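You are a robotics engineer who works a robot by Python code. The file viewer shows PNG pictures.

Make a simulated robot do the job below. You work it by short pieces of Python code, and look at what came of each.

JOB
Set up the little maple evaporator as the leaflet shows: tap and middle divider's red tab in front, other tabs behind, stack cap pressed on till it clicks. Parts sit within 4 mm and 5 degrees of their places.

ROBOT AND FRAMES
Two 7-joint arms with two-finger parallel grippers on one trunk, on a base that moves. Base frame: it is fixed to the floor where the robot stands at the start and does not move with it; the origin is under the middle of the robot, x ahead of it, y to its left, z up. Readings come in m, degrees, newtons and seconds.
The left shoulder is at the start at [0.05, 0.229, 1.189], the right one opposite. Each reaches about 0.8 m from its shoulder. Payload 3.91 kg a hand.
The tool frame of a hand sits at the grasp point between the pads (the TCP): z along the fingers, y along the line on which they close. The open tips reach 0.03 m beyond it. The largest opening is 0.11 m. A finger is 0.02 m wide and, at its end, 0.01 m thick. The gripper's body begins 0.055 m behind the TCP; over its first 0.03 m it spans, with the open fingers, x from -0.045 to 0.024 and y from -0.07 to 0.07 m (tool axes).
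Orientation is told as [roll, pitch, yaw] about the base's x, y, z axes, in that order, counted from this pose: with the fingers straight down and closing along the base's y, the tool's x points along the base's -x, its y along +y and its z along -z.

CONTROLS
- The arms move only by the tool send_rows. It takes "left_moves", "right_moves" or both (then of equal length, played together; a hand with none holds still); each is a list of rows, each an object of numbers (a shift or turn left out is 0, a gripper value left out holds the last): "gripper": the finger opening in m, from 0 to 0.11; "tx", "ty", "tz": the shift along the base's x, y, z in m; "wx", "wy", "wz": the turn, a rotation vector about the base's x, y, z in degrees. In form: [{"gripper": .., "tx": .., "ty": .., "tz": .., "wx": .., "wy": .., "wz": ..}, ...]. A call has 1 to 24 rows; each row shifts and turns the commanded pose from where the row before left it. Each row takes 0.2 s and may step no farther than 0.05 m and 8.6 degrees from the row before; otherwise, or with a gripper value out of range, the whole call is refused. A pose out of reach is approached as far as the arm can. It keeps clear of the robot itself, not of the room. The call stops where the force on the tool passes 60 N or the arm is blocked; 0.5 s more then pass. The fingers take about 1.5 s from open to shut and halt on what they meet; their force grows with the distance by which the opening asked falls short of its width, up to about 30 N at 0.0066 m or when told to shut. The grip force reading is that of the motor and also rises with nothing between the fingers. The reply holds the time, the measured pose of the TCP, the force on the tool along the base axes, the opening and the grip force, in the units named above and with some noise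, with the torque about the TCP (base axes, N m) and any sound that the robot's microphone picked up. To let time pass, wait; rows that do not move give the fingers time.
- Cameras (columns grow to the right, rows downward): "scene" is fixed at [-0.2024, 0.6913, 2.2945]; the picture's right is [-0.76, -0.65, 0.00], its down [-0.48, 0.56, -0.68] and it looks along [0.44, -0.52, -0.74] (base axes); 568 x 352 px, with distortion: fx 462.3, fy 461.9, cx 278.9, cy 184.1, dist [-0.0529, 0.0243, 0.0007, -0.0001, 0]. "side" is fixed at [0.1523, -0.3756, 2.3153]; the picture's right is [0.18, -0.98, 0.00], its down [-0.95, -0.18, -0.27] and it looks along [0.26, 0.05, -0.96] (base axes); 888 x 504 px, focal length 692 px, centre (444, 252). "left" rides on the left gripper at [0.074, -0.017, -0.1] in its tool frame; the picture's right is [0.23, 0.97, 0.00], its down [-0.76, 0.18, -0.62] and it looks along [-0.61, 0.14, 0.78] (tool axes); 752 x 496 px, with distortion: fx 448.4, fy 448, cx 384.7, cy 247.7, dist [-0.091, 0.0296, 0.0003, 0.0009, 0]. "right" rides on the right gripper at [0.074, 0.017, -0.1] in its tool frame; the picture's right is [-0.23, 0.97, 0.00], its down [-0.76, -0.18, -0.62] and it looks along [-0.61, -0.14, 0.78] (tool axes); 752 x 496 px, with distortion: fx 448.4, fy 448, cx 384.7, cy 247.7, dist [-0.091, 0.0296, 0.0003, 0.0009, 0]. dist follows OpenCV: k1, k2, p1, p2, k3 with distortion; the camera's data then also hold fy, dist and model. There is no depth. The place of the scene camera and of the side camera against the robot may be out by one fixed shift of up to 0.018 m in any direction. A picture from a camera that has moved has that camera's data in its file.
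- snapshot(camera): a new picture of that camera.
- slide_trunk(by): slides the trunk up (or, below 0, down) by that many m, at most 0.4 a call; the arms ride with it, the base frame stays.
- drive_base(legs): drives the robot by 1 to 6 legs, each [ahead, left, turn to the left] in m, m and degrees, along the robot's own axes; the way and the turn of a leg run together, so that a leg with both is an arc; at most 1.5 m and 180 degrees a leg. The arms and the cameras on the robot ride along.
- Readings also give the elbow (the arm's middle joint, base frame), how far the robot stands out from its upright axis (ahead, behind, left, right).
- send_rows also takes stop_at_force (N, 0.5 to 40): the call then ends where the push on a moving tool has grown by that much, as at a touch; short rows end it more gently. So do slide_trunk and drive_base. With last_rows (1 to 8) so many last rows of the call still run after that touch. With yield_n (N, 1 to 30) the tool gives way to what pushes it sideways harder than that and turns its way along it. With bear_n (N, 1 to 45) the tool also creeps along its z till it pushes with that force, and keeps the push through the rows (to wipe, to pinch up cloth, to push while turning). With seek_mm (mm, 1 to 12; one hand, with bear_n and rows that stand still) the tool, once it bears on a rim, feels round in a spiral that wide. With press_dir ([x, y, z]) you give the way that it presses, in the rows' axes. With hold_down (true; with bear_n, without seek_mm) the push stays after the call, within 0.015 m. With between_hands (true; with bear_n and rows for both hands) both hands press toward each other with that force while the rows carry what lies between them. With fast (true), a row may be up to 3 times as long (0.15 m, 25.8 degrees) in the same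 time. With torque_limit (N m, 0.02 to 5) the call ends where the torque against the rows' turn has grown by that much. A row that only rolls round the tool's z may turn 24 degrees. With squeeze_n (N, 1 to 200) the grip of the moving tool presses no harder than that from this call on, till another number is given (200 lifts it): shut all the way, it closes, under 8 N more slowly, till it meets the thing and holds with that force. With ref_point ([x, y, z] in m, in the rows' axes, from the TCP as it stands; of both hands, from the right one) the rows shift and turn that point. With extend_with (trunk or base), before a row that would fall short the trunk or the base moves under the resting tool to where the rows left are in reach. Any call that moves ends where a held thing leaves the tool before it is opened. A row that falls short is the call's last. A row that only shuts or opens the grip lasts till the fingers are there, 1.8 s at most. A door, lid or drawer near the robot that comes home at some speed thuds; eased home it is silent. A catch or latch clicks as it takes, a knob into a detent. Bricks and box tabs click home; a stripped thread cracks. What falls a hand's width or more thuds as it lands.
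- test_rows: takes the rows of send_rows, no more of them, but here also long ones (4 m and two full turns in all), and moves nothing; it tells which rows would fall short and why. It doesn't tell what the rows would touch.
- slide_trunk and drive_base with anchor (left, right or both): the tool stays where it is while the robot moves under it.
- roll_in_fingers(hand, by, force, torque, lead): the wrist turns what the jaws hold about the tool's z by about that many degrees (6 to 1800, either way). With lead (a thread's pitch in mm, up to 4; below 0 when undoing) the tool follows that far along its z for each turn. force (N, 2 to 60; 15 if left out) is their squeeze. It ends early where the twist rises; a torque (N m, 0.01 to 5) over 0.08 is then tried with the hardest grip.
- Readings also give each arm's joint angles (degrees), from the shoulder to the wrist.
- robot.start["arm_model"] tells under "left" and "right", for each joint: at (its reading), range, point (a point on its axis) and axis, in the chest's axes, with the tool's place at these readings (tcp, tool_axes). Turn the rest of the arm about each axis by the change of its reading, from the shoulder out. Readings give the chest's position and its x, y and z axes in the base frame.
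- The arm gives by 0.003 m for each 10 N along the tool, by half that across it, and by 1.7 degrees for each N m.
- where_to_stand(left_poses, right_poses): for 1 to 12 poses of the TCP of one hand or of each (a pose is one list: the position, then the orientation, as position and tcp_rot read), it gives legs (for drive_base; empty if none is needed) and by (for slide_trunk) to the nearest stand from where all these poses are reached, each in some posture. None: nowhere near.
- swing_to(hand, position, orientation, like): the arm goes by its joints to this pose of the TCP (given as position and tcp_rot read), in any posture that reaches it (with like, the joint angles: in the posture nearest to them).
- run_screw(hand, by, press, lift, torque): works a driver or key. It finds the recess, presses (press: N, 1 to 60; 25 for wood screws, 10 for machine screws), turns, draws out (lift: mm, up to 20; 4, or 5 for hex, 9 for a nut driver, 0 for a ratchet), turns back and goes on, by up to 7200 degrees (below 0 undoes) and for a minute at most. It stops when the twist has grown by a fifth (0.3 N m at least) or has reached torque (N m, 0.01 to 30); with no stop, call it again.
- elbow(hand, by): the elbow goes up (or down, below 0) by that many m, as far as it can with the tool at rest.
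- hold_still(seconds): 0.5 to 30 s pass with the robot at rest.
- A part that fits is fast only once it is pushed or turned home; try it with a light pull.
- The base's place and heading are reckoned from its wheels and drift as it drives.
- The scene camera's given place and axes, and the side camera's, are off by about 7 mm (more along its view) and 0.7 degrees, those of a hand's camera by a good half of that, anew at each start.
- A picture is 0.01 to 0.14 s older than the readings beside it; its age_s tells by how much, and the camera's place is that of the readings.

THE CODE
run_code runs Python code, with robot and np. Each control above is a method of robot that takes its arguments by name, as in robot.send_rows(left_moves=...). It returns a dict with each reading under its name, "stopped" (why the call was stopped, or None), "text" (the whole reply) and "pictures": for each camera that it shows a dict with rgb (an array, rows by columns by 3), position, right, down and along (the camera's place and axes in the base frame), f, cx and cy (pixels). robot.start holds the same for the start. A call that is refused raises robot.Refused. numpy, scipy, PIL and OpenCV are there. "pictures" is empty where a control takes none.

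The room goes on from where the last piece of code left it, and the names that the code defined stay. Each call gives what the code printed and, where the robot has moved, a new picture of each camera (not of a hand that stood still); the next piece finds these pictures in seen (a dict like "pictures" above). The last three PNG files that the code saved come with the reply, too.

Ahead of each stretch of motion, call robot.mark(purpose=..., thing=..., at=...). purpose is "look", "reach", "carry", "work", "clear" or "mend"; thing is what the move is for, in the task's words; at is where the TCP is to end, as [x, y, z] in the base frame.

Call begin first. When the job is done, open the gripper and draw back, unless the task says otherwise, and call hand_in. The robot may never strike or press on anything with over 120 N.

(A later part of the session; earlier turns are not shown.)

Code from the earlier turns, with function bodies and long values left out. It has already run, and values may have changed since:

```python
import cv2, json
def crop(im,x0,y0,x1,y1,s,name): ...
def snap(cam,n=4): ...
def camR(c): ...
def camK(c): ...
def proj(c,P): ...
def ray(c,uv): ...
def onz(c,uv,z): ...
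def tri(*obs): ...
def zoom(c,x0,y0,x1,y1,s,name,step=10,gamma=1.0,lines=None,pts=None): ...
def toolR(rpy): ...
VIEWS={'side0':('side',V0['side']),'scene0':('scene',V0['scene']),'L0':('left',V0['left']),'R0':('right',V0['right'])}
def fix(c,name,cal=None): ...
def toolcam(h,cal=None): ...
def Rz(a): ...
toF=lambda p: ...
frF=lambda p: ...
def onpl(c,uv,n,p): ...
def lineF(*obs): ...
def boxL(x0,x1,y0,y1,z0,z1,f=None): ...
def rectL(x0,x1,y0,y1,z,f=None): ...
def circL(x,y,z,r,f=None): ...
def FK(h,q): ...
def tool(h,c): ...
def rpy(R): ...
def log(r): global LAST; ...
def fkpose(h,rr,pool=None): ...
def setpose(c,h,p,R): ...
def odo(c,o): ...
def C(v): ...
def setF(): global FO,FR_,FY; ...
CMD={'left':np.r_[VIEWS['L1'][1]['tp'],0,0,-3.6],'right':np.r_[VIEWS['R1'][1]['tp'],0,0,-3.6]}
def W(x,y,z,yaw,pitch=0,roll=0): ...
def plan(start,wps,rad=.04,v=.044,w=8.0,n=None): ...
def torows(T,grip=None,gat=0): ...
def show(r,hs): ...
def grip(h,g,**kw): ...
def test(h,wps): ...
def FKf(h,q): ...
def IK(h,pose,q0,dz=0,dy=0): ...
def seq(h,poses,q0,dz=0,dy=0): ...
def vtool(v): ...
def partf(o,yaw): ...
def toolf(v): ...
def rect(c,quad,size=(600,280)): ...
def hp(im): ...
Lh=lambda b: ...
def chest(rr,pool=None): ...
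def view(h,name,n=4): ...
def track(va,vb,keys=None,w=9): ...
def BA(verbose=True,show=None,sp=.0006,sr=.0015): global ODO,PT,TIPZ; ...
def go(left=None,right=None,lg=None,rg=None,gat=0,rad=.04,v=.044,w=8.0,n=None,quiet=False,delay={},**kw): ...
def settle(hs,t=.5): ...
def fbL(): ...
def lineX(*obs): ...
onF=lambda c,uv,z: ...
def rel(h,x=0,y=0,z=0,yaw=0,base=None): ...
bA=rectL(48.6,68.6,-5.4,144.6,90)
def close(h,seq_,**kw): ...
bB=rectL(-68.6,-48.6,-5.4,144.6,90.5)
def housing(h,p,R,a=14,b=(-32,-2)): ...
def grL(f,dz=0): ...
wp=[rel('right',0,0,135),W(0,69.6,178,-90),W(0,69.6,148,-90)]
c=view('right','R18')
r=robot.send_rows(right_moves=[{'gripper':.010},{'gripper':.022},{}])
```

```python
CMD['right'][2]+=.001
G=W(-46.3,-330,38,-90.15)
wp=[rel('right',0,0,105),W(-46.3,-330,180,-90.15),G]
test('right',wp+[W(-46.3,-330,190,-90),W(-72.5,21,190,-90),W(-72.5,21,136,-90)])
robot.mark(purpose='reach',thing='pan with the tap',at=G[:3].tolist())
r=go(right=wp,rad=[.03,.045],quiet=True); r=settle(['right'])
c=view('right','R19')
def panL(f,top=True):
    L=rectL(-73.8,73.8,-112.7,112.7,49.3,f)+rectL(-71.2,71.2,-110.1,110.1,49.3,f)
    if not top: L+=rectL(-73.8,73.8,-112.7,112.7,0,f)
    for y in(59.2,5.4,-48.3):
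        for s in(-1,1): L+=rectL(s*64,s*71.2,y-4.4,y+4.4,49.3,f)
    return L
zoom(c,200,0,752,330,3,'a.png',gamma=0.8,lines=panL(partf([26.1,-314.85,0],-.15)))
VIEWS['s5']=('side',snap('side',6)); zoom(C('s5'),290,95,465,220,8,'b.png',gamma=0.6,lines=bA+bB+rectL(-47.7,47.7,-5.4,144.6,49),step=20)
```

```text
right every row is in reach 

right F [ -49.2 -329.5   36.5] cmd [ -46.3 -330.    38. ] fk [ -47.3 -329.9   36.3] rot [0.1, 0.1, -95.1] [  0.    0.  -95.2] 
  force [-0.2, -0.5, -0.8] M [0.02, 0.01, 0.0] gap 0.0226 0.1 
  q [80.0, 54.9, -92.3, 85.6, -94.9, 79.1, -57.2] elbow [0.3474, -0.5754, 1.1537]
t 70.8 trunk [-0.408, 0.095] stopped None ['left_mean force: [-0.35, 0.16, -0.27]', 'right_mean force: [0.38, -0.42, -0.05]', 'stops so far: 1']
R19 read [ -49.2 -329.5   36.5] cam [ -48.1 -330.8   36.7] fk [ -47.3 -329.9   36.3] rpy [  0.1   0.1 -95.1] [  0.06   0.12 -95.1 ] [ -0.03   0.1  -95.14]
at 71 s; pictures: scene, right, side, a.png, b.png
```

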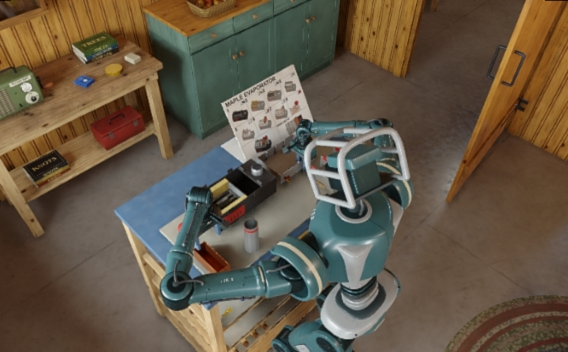

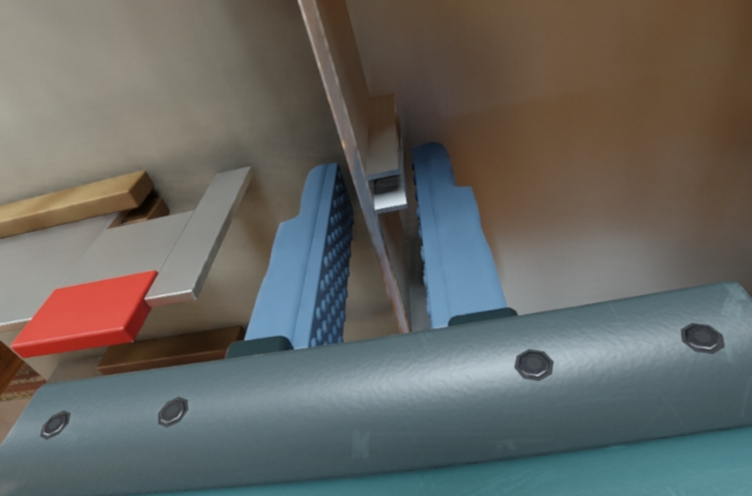

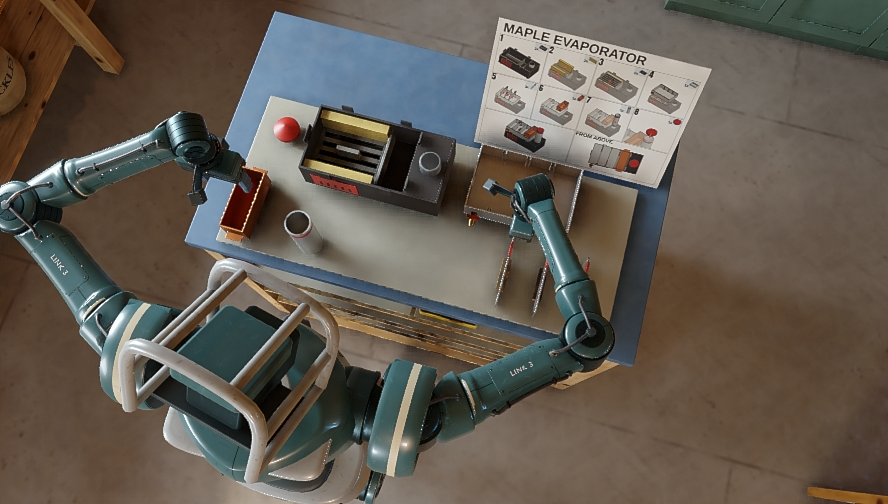

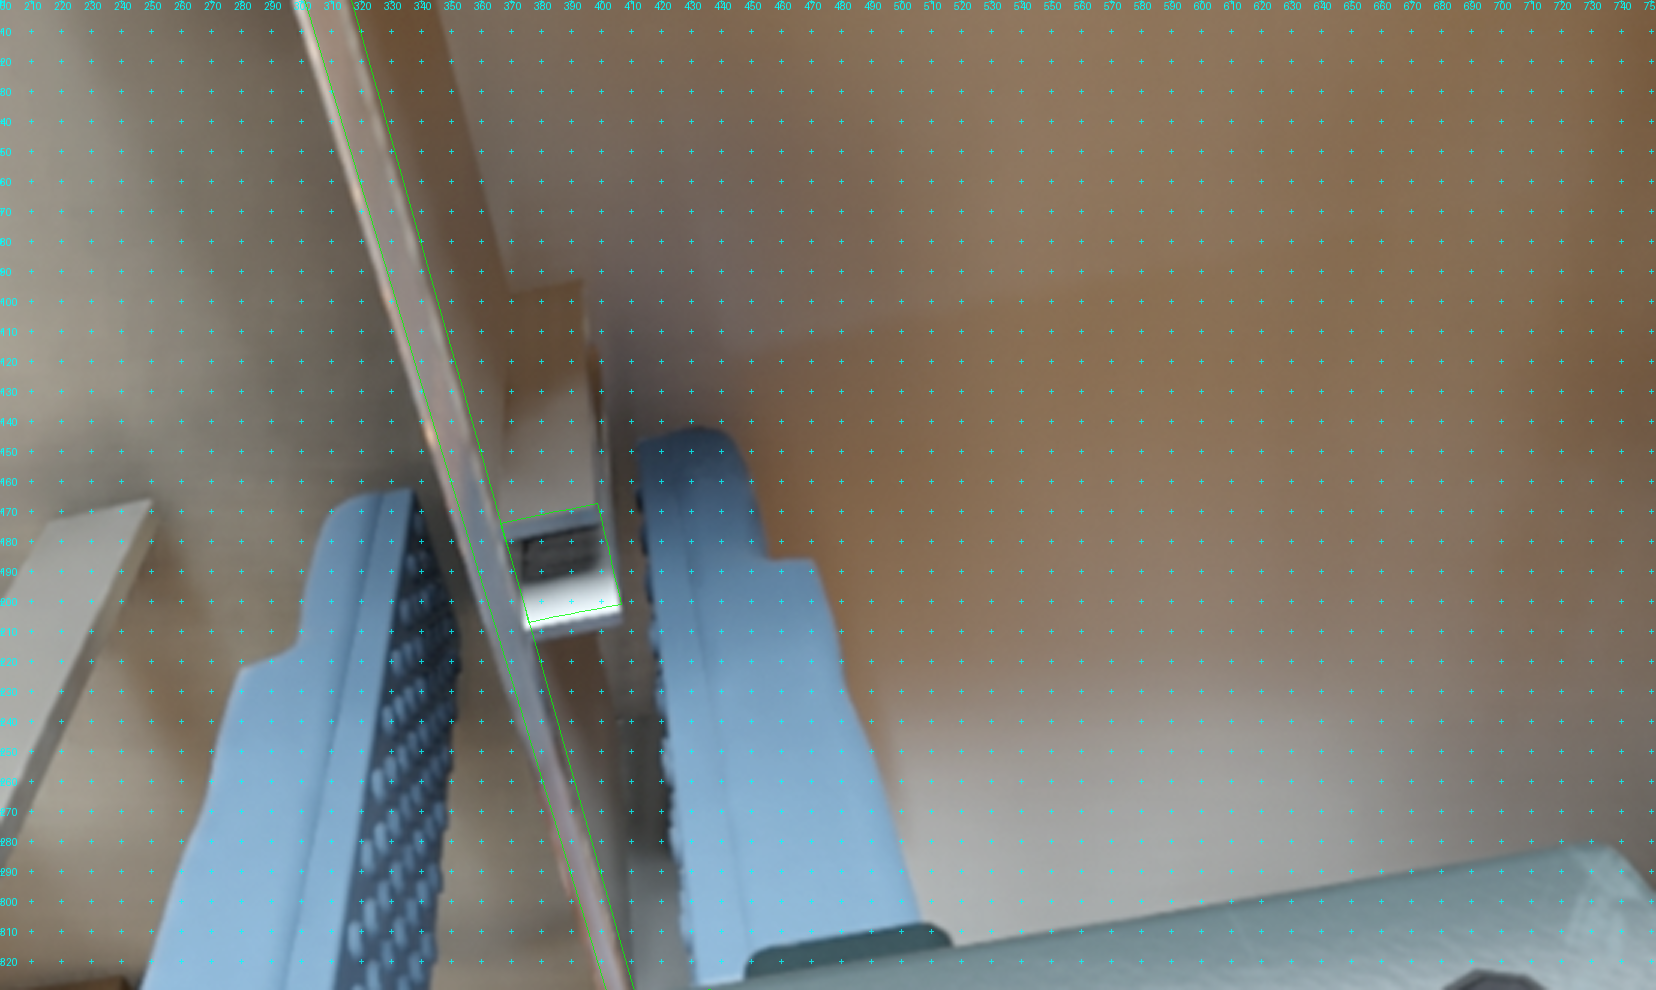

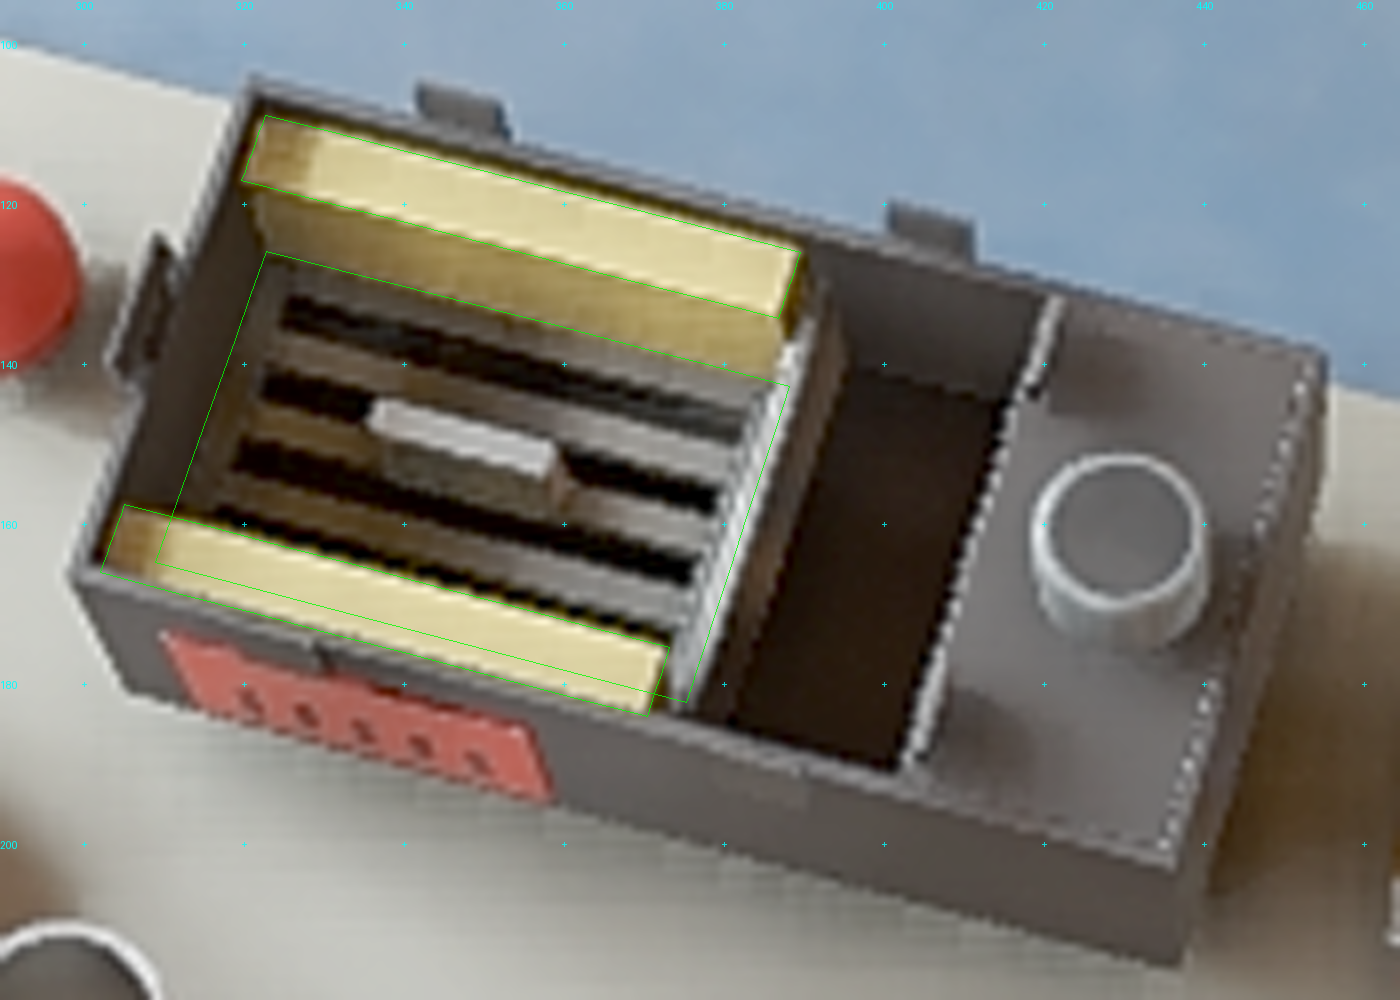

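```python
r=go(right=[rel('right',1.2,0,0)],rg=.008,quiet=True)
r=close('right',[.0045,0.0])
c=view('right','R20')
robot.mark(purpose='carry',thing='pan, onto the firebox with the tap in front',at=frF([-72.5,21,136]).tolist())
r=go(right=[rel('right',0,0,20)],v=.01,quiet=True); r=settle(['right'])
c=view('right','R21'); VIEWS['s5']=('side',snap('side',6))
zoom(C('R20'),200,0,752,330,2.5,'a.png',gamma=0.8,lines=panL(partf([26.1,-314.85,0],-.15)),step=20)
zoom(c,200,0,752,330,2.5,'b.png',gamma=0.8,lines=panL(partf([26.1,-314.85,19],-.15)),step=20)
zoom(C('s5'),450,120,600,250,8,'c.png',gamma=0.8,lines=panL(partf([26.1,-314.85,19],-.15))[:1],step=20)
```

```text
right F [ -45.5 -331.6   35.9] cmd [ -45.1 -330.    38. ] fk [ -45.3 -330.4   36. ] rot [0.1, 0.1, -95.1] [  0.    0.  -95.2] 
  force [-0.8, 0.2, 0.5] M [-0.01, -0.02, 0.03] gap 0.0031 30.1 
  q [80.0, 54.6, -92.3, 85.0, -94.9, 79.1, -57.6] elbow [0.3437, -0.5705, 1.1531]
t 73.2 trunk [-0.408, 0.095] stopped None ['left_mean force: [-0.11, -0.2, 0.09]', 'right_mean force: [-0.46, 0.18, -0.17]', "right joints allow a turn about the tool's z of: [230.0, -110.0]", 'stops so far: 1']
R20 read [ -45.5 -331.6   35.9] cam [ -46.2 -332.5   36.1] fk [ -45.3 -330.4   36. ] rpy [  0.1   0.1 -95.1] [ -0.02   0.12 -95.09] [ -0.01   0.03 -95.03]
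right F [ -45.9 -332.4   56.5] cmd [ -45.1 -330.    58. ] fk [ -45.7 -331.8   56.3] rot [-0.3, 0.1, -95.0] [  0.    0.  -95.2] 
  force [-0.2, 0.2, -5.8] M [-0.1, 0.4, 0.01] gap 0.0031 29.8 
  q [81.8, 55.3, -91.3, 85.8, -93.8, 81.8, -57.7] elbow [0.3441, -0.5783, 1.1604]
t 75.0 trunk [-0.408, 0.095] stopped None ['left_mean force: [-0.01, -0.14, -0.02]', 'right_mean force: [0.58, -0.12, -5.5]', 'stops so far: 1']
R21 read [ -45.9 -332.4   56.5] cam [ -46.8 -334.    55.4] fk [ -45.7 -331.8   56.3] rpy [ -0.3   0.1 -95. ] [ -0.29   0.21 -95.12] [ -0.28   0.17 -95.1 ]
at 75 s; pictures: scene, right, side, a.png, b.png, c.png
```

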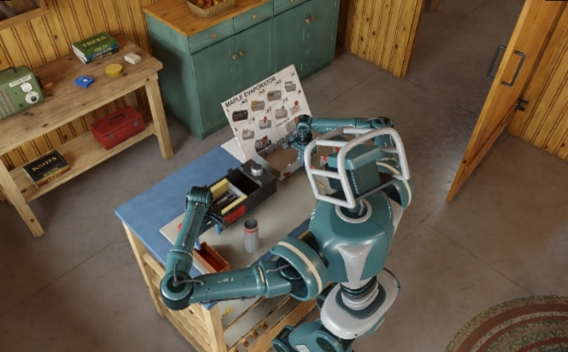

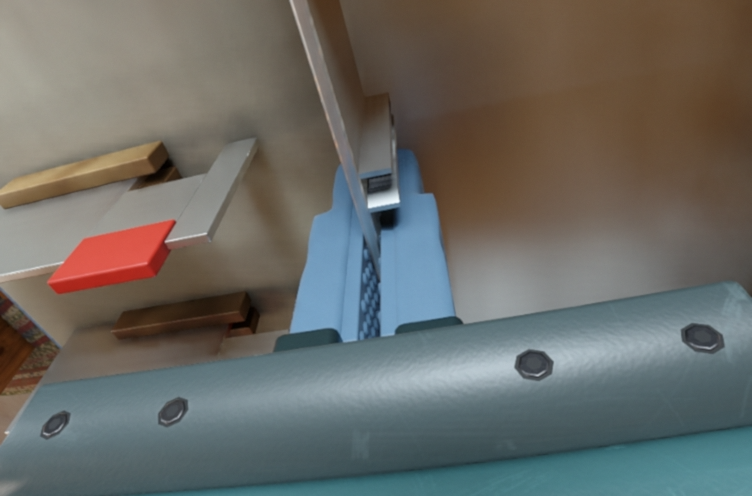

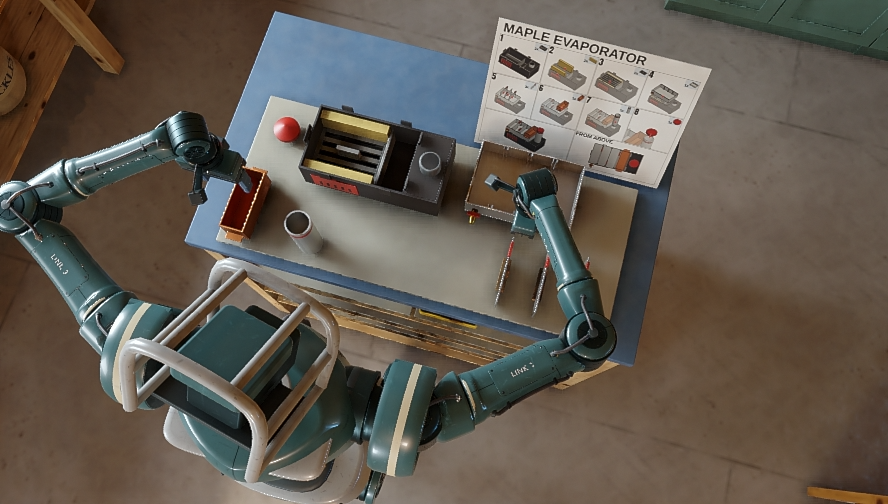

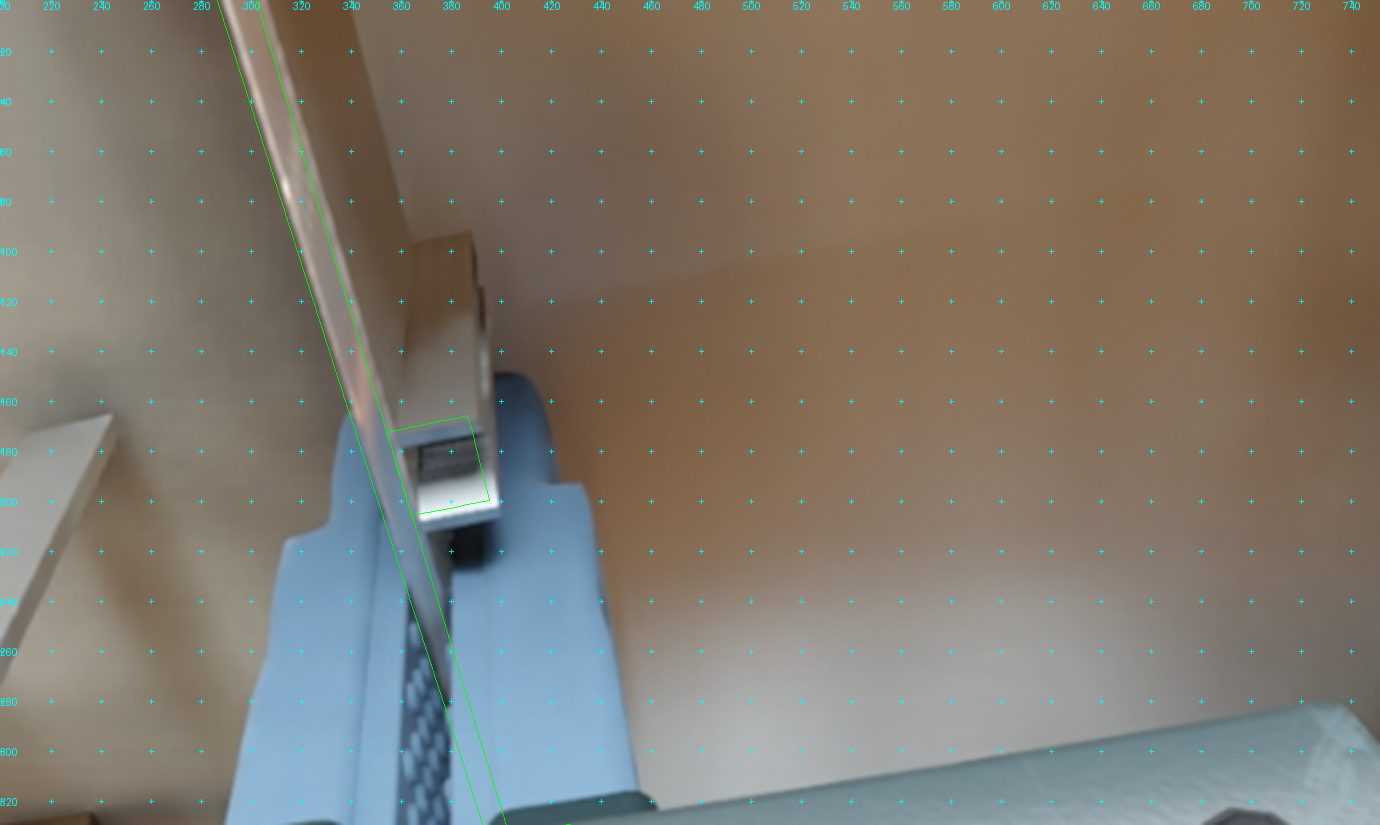

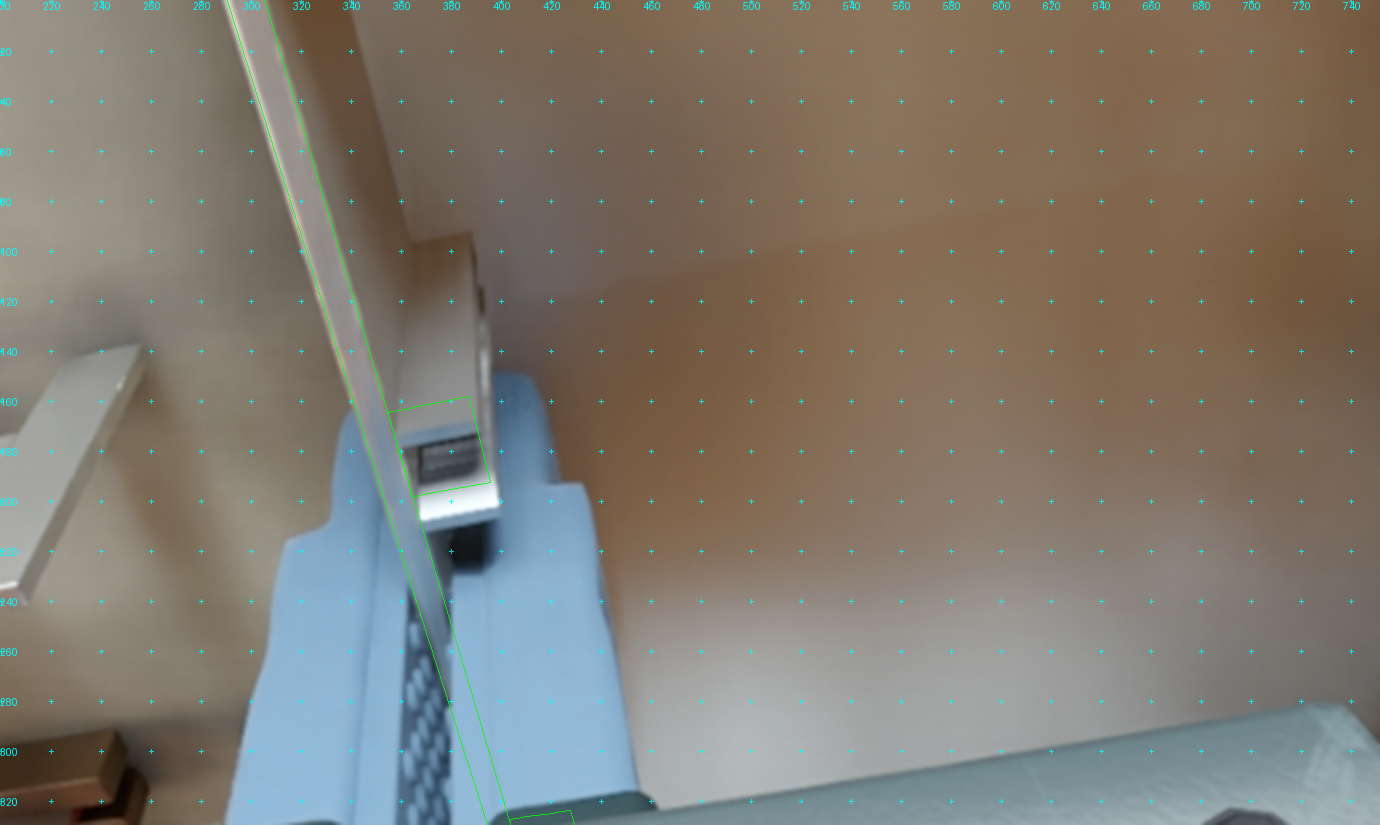

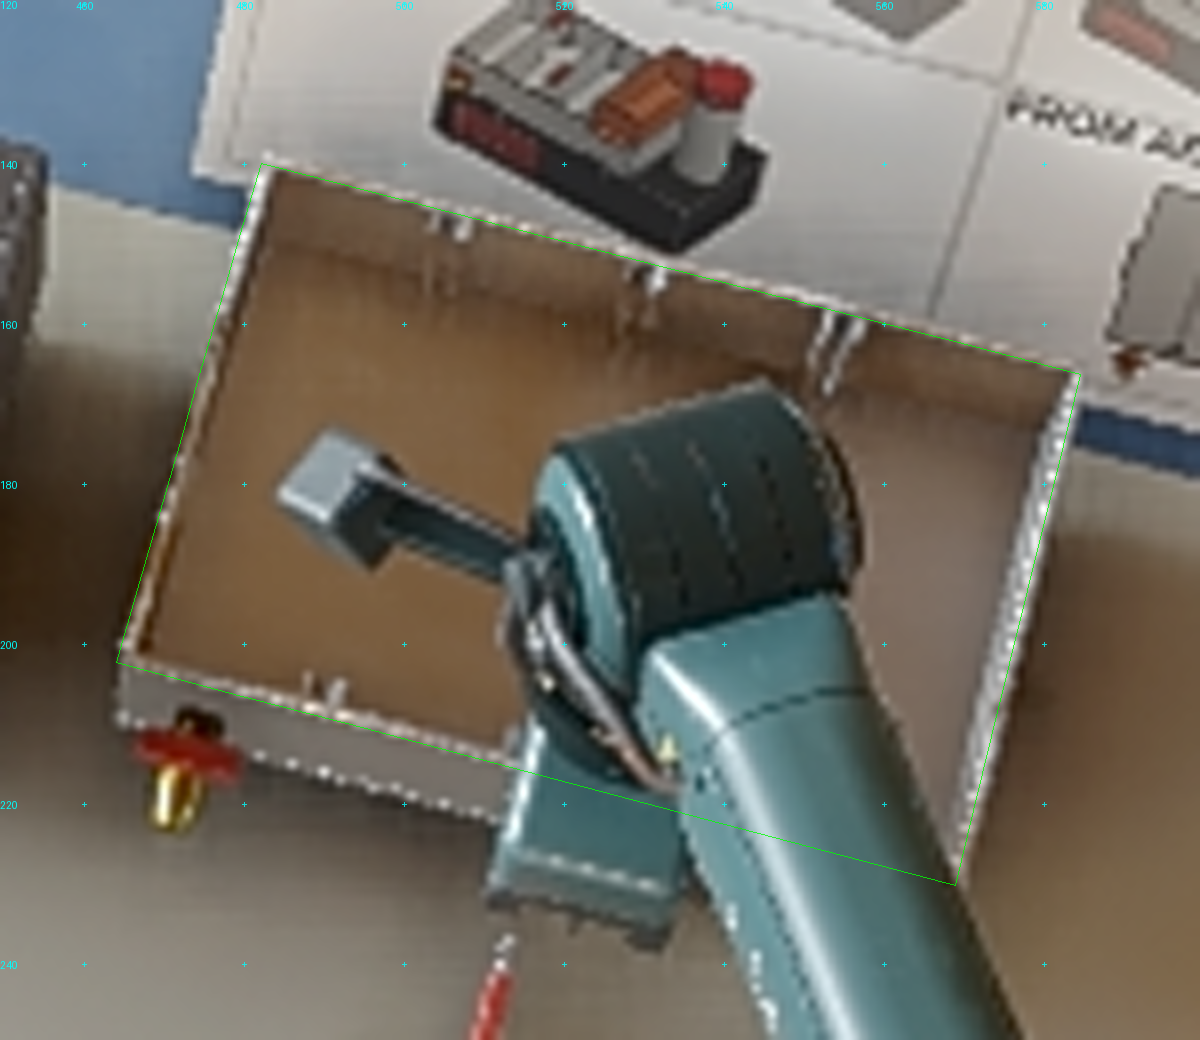

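```python
r=go(right=[W(-52,-330,195,-90.1),W(-72.3,22.3,192,-90),W(-72.3,22.3,158,-90)],rad=[.035,.017],v=.038,quiet=True); r=settle(['right'])
c=view('right','R22'); VIEWS['s5']=('side',snap('side',6)); cl=view('left','L15')
def panT(v):
    f=toolf(v); return lambda p:f(np.c_[np.array(p)[:,1]+15.1,np.array(p)[:,0]+72.3,36-np.array(p)[:,2]])
zoom(c,100,0,600,330,3,'b.png',gamma=0.7,lines=fbL()+panL(panT('R22'),False)[2:3],step=10)
zoom(C('s5'),280,75,450,210,9,'a.png',gamma=0.7,lines=panL(panT('R22'))[:1],step=10)
zoom(cl,0,100,260,300,4,'c.png',gamma=0.6,lines=fbL()[:1]+panL(panT('R22'),False)[2:3],step=20)
```

```text
right F [-74.5  18.6 154.9] cmd [-72.3  22.3 158. ] fk [-72.7  18.9 155.8] rot [-0.3, 0.1, -95.2] [  0.   0. -95.] 
  force [0.3, -0.1, -4.9] M [-0.1, 0.44, 0.01] gap 0.0031 30.0 
  q [93.6, 8.9, -88.9, 77.4, -86.8, 92.5, -19.8] elbow [0.4724, -0.3696, 1.2046]
t 78.9 trunk [-0.403, 0.1] stopped None ['left_mean force: [0.32, -0.18, -0.24]', 'right_mean force: [-0.29, -0.14, -6.27]', 'stops so far: 1']
R22 read [-74.5  18.6 154.9] cam [-73.8  17.6 155.1] fk [-72.7  18.9 155.8] rpy [ -0.3   0.1 -95.2] [ -0.12   0.04 -95.17] [ -0.12  -0.07 -95.21]
L15 read [-160.9  255.2  182.7] cam [-161.2  254.7  182.7] fk [-160.2  255.9  183.4] rpy [ 0.1 -0.  -5.5] [ 0.09 -0.02 -5.44] [ 0.1  -0.05 -5.44]
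at 79 s; pictures: scene, right, side, b.png, a.png, c.png
```

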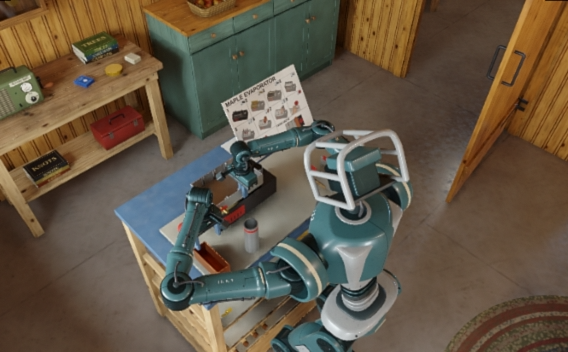

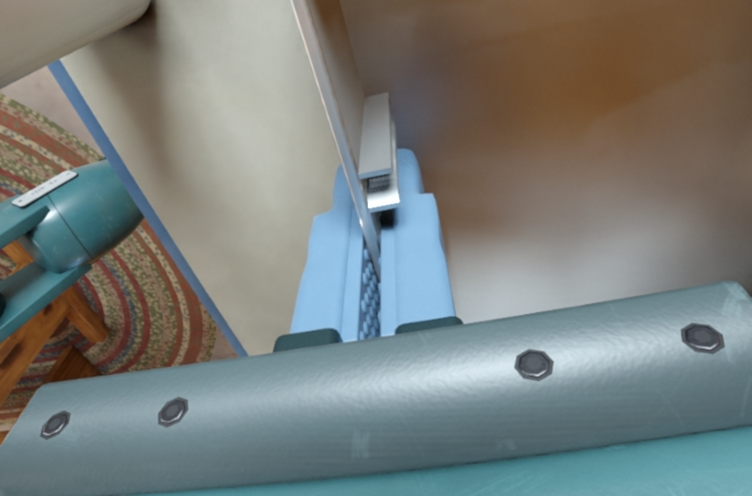

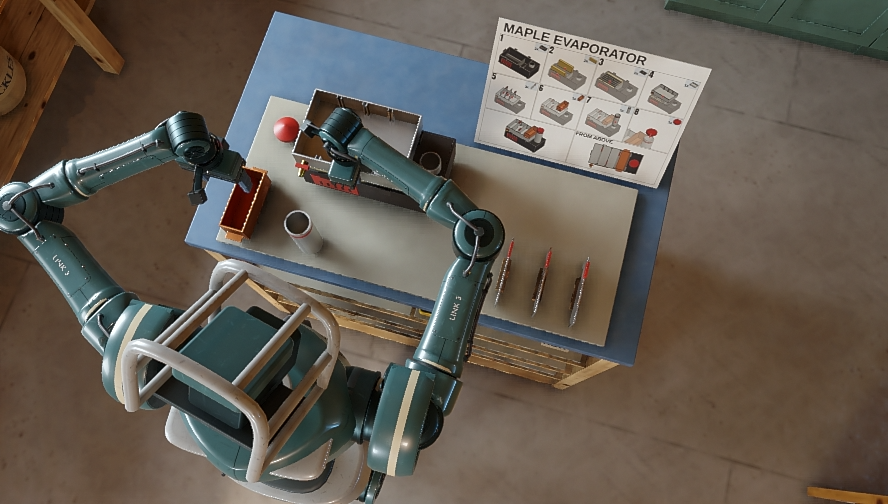

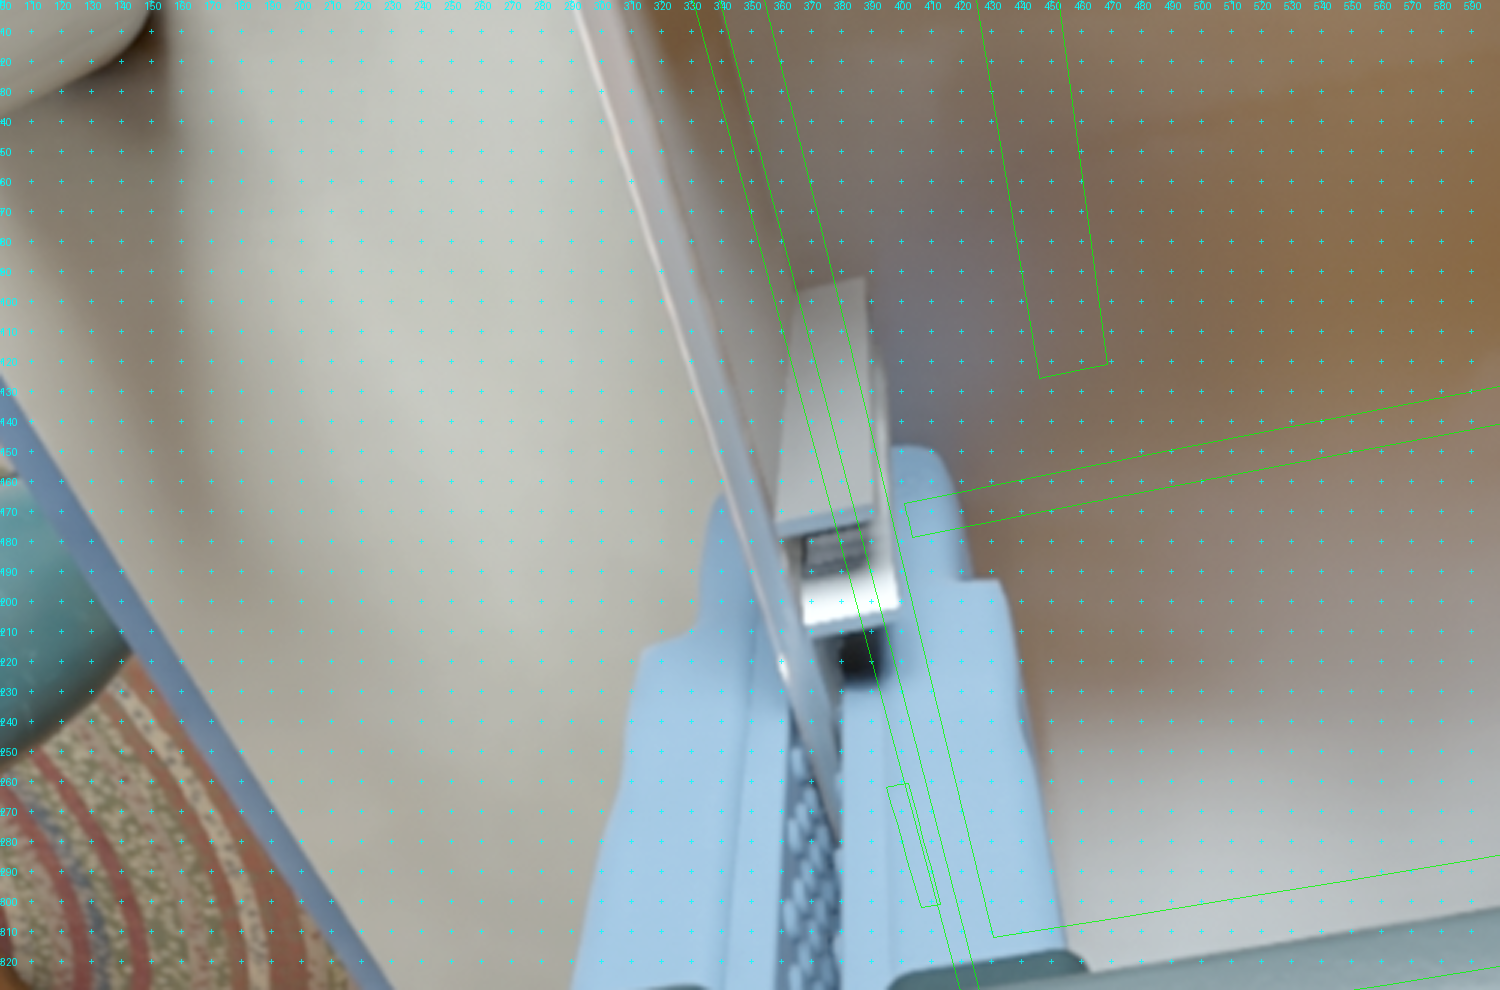

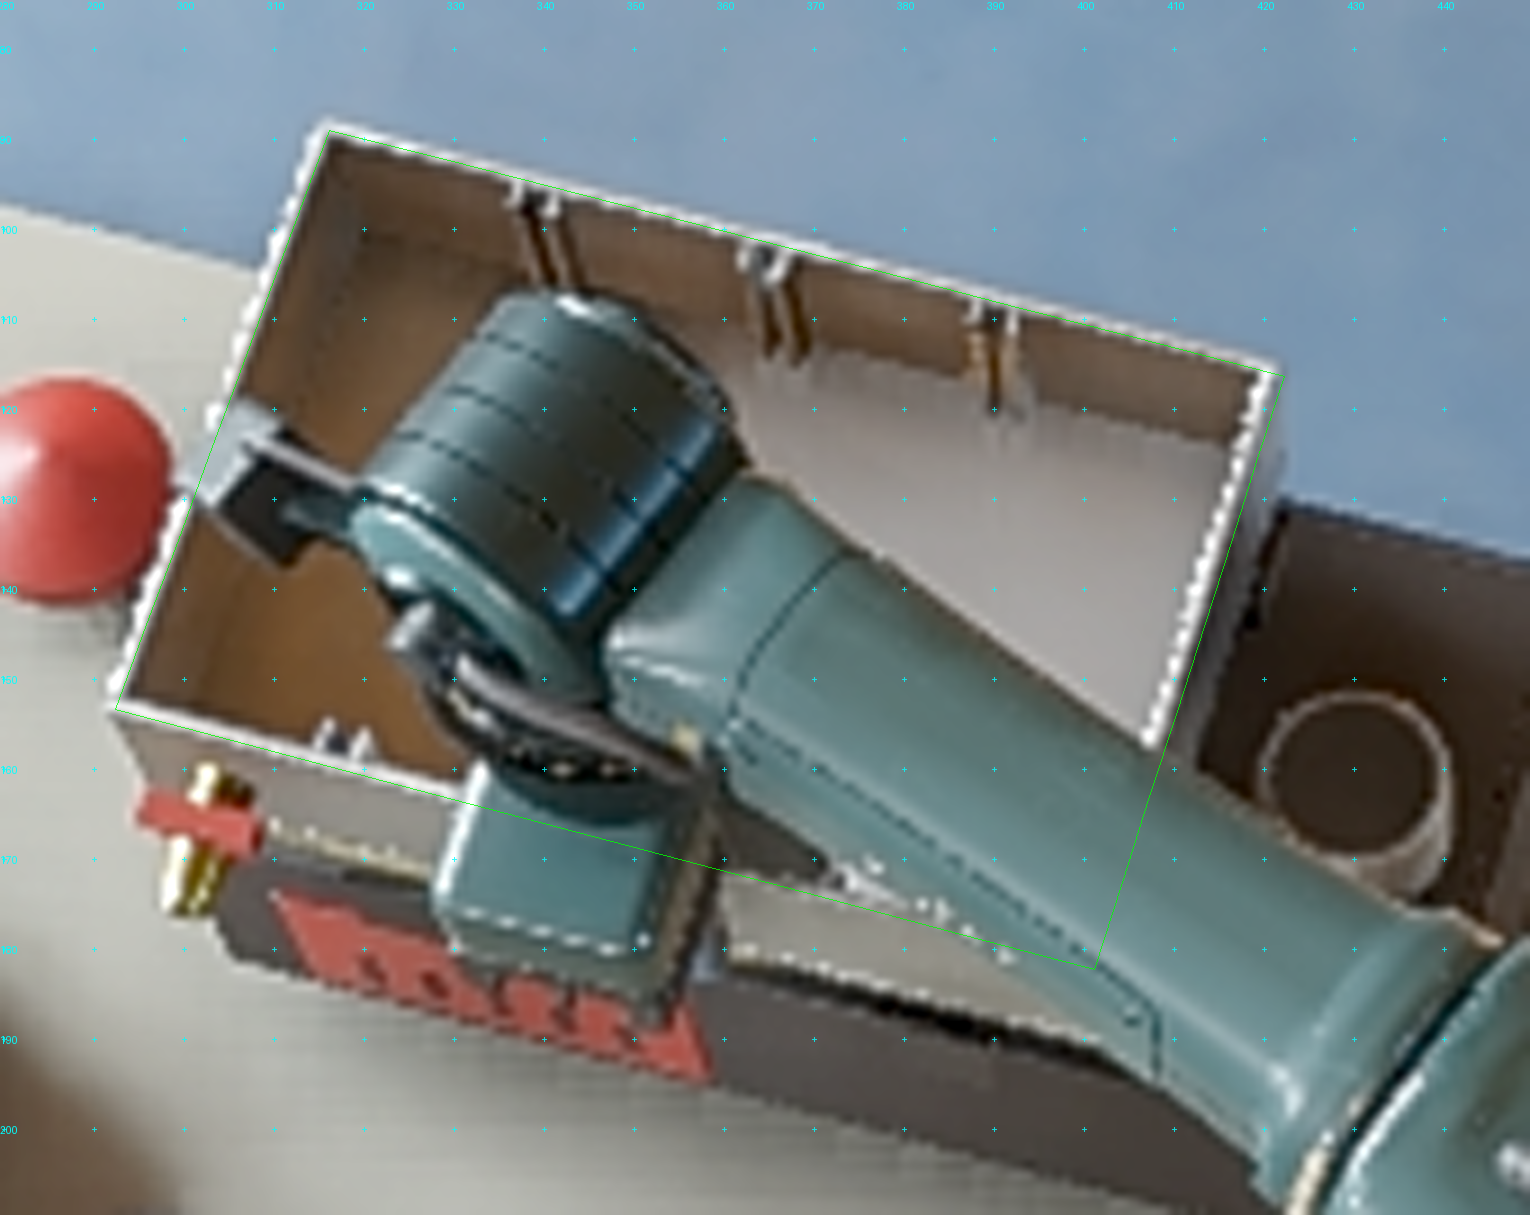

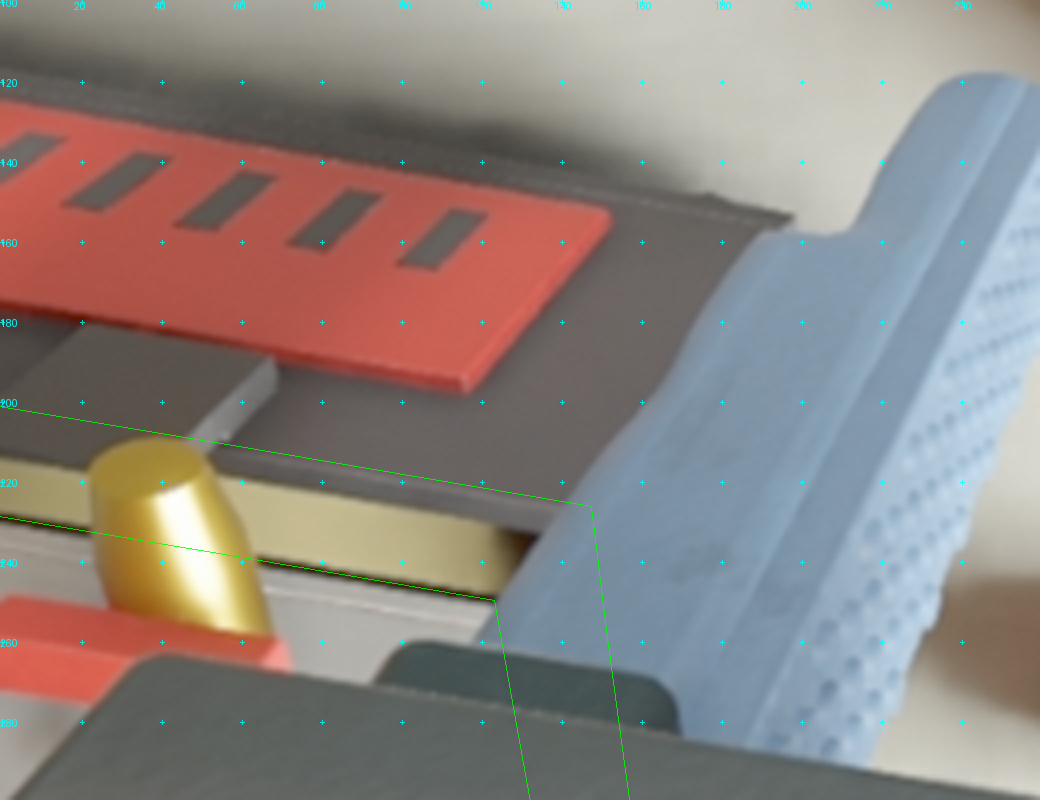

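```python
def ortho(c,x0,x1,y0,y1,z,res=.25):
    xs=np.arange(x1,x0-1e-6,-res); ys=np.arange(y1,y0-1e-6,-res); X,Y=np.meshgrid(xs,ys,indexing='ij')
    m=proj(c,frF(np.c_[X.ravel(),Y.ravel(),np.full(X.size,z)])).reshape(*X.shape,2).astype(np.float32)
    return cv2.remap(c['rgb'].astype(np.float32),m[...,0],m[...,1],cv2.INTER_CUBIC),xs,ys
def ridge(c,axis,at,span,z,w=6):
    if axis=='x': im,xs,ys=ortho(c,at-w,at+w,*span,z); p=im.mean((1,2)); t=xs
    else: im,xs,ys=ortho(c,*span,at-w,at+w,z); p=im.mean((0,2)); t=ys
    k=p.argmax(); m=np.clip(p-(p[k]-12),0,None); return round(float((m*t).sum()/m.sum()),1)
def panfit(c,x,y,z):
    return dict(back=[ridge(c,'x',x+73,(y+a,y+a+35),z) for a in(68,15,-100)],front=[ridge(c,'x',x-73,(y+a,y+a+35),z) for a in(68,-100)],left=[ridge(c,'y',y+111.5,(x+a,x+a+40),z) for a in(25,-65)],right=[ridge(c,'y',y-111.5,(x+a,x+a+40),z) for a in(25,-20)])
print(panfit(C('side0'),26.1,-314.85,49.5)); print(panfit(C('s5'),0,35,168.7))
```

```text
{'back': [101.3, 100.8, 100.6], 'front': [-46.4, -46.8], 'left': [-202.2, -203.3], 'right': [-425.5, -425.5]}
{'back': [73.7, 73.6, 73.7], 'front': [-73.5, -74.6], 'left': [147.8, 147.9], 'right': [-75.8, -75.7]}
at 79 s; pictures: none, as the robot has not moved
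```

```python
r=go(right=[rel('right',0,1,-3),rel('right',0,1,-21.5)],v=.006,rad=.002,stop_at_force=6)
VIEWS['s5']=('side',snap('side',6)); cl=view('left','L15'); print(panfit(C('s5'),0,37,149.3))
zoom(cl,0,100,260,300,4,'c.png',gamma=0.6,lines=fbL()[:1],step=20)
```

```text
right F [-72.6  21.4 135.3] cmd [-72.3  23.3 136.5] fk [-72.2  21.8 136.2] rot [0.1, -0.1, -95.1] [  0.   0. -95.] 
  force [0.4, 0.1, -4.4] M [-0.06, 0.4, 0.0] gap 0.0031 29.7 
  q [91.8, 8.6, -90.0, 77.4, -88.4, 90.5, -19.7] elbow [0.4736, -0.3706, 1.1933]
t 80.3 trunk [-0.403, 0.1] stopped None ["right joints allow a turn about the tool's z of: [190.0, -150.0]", 'stops so far: 1']
L15 read [-161.2  255.2  182.8] cam [-161.4  254.7  182.9] fk [-160.2  255.9  183.5] rpy [ 0.1 -0.  -5.5] [ 0.08 -0.05 -5.45] [ 0.1  -0.05 -5.44]
{'back': [74.7, 74.5, 74.4], 'front': [-73.0, -74.5], 'left': [150.4, 150.4], 'right': [-73.3, -73.2]}
at 80 s; pictures: scene, right, side, c.png
```

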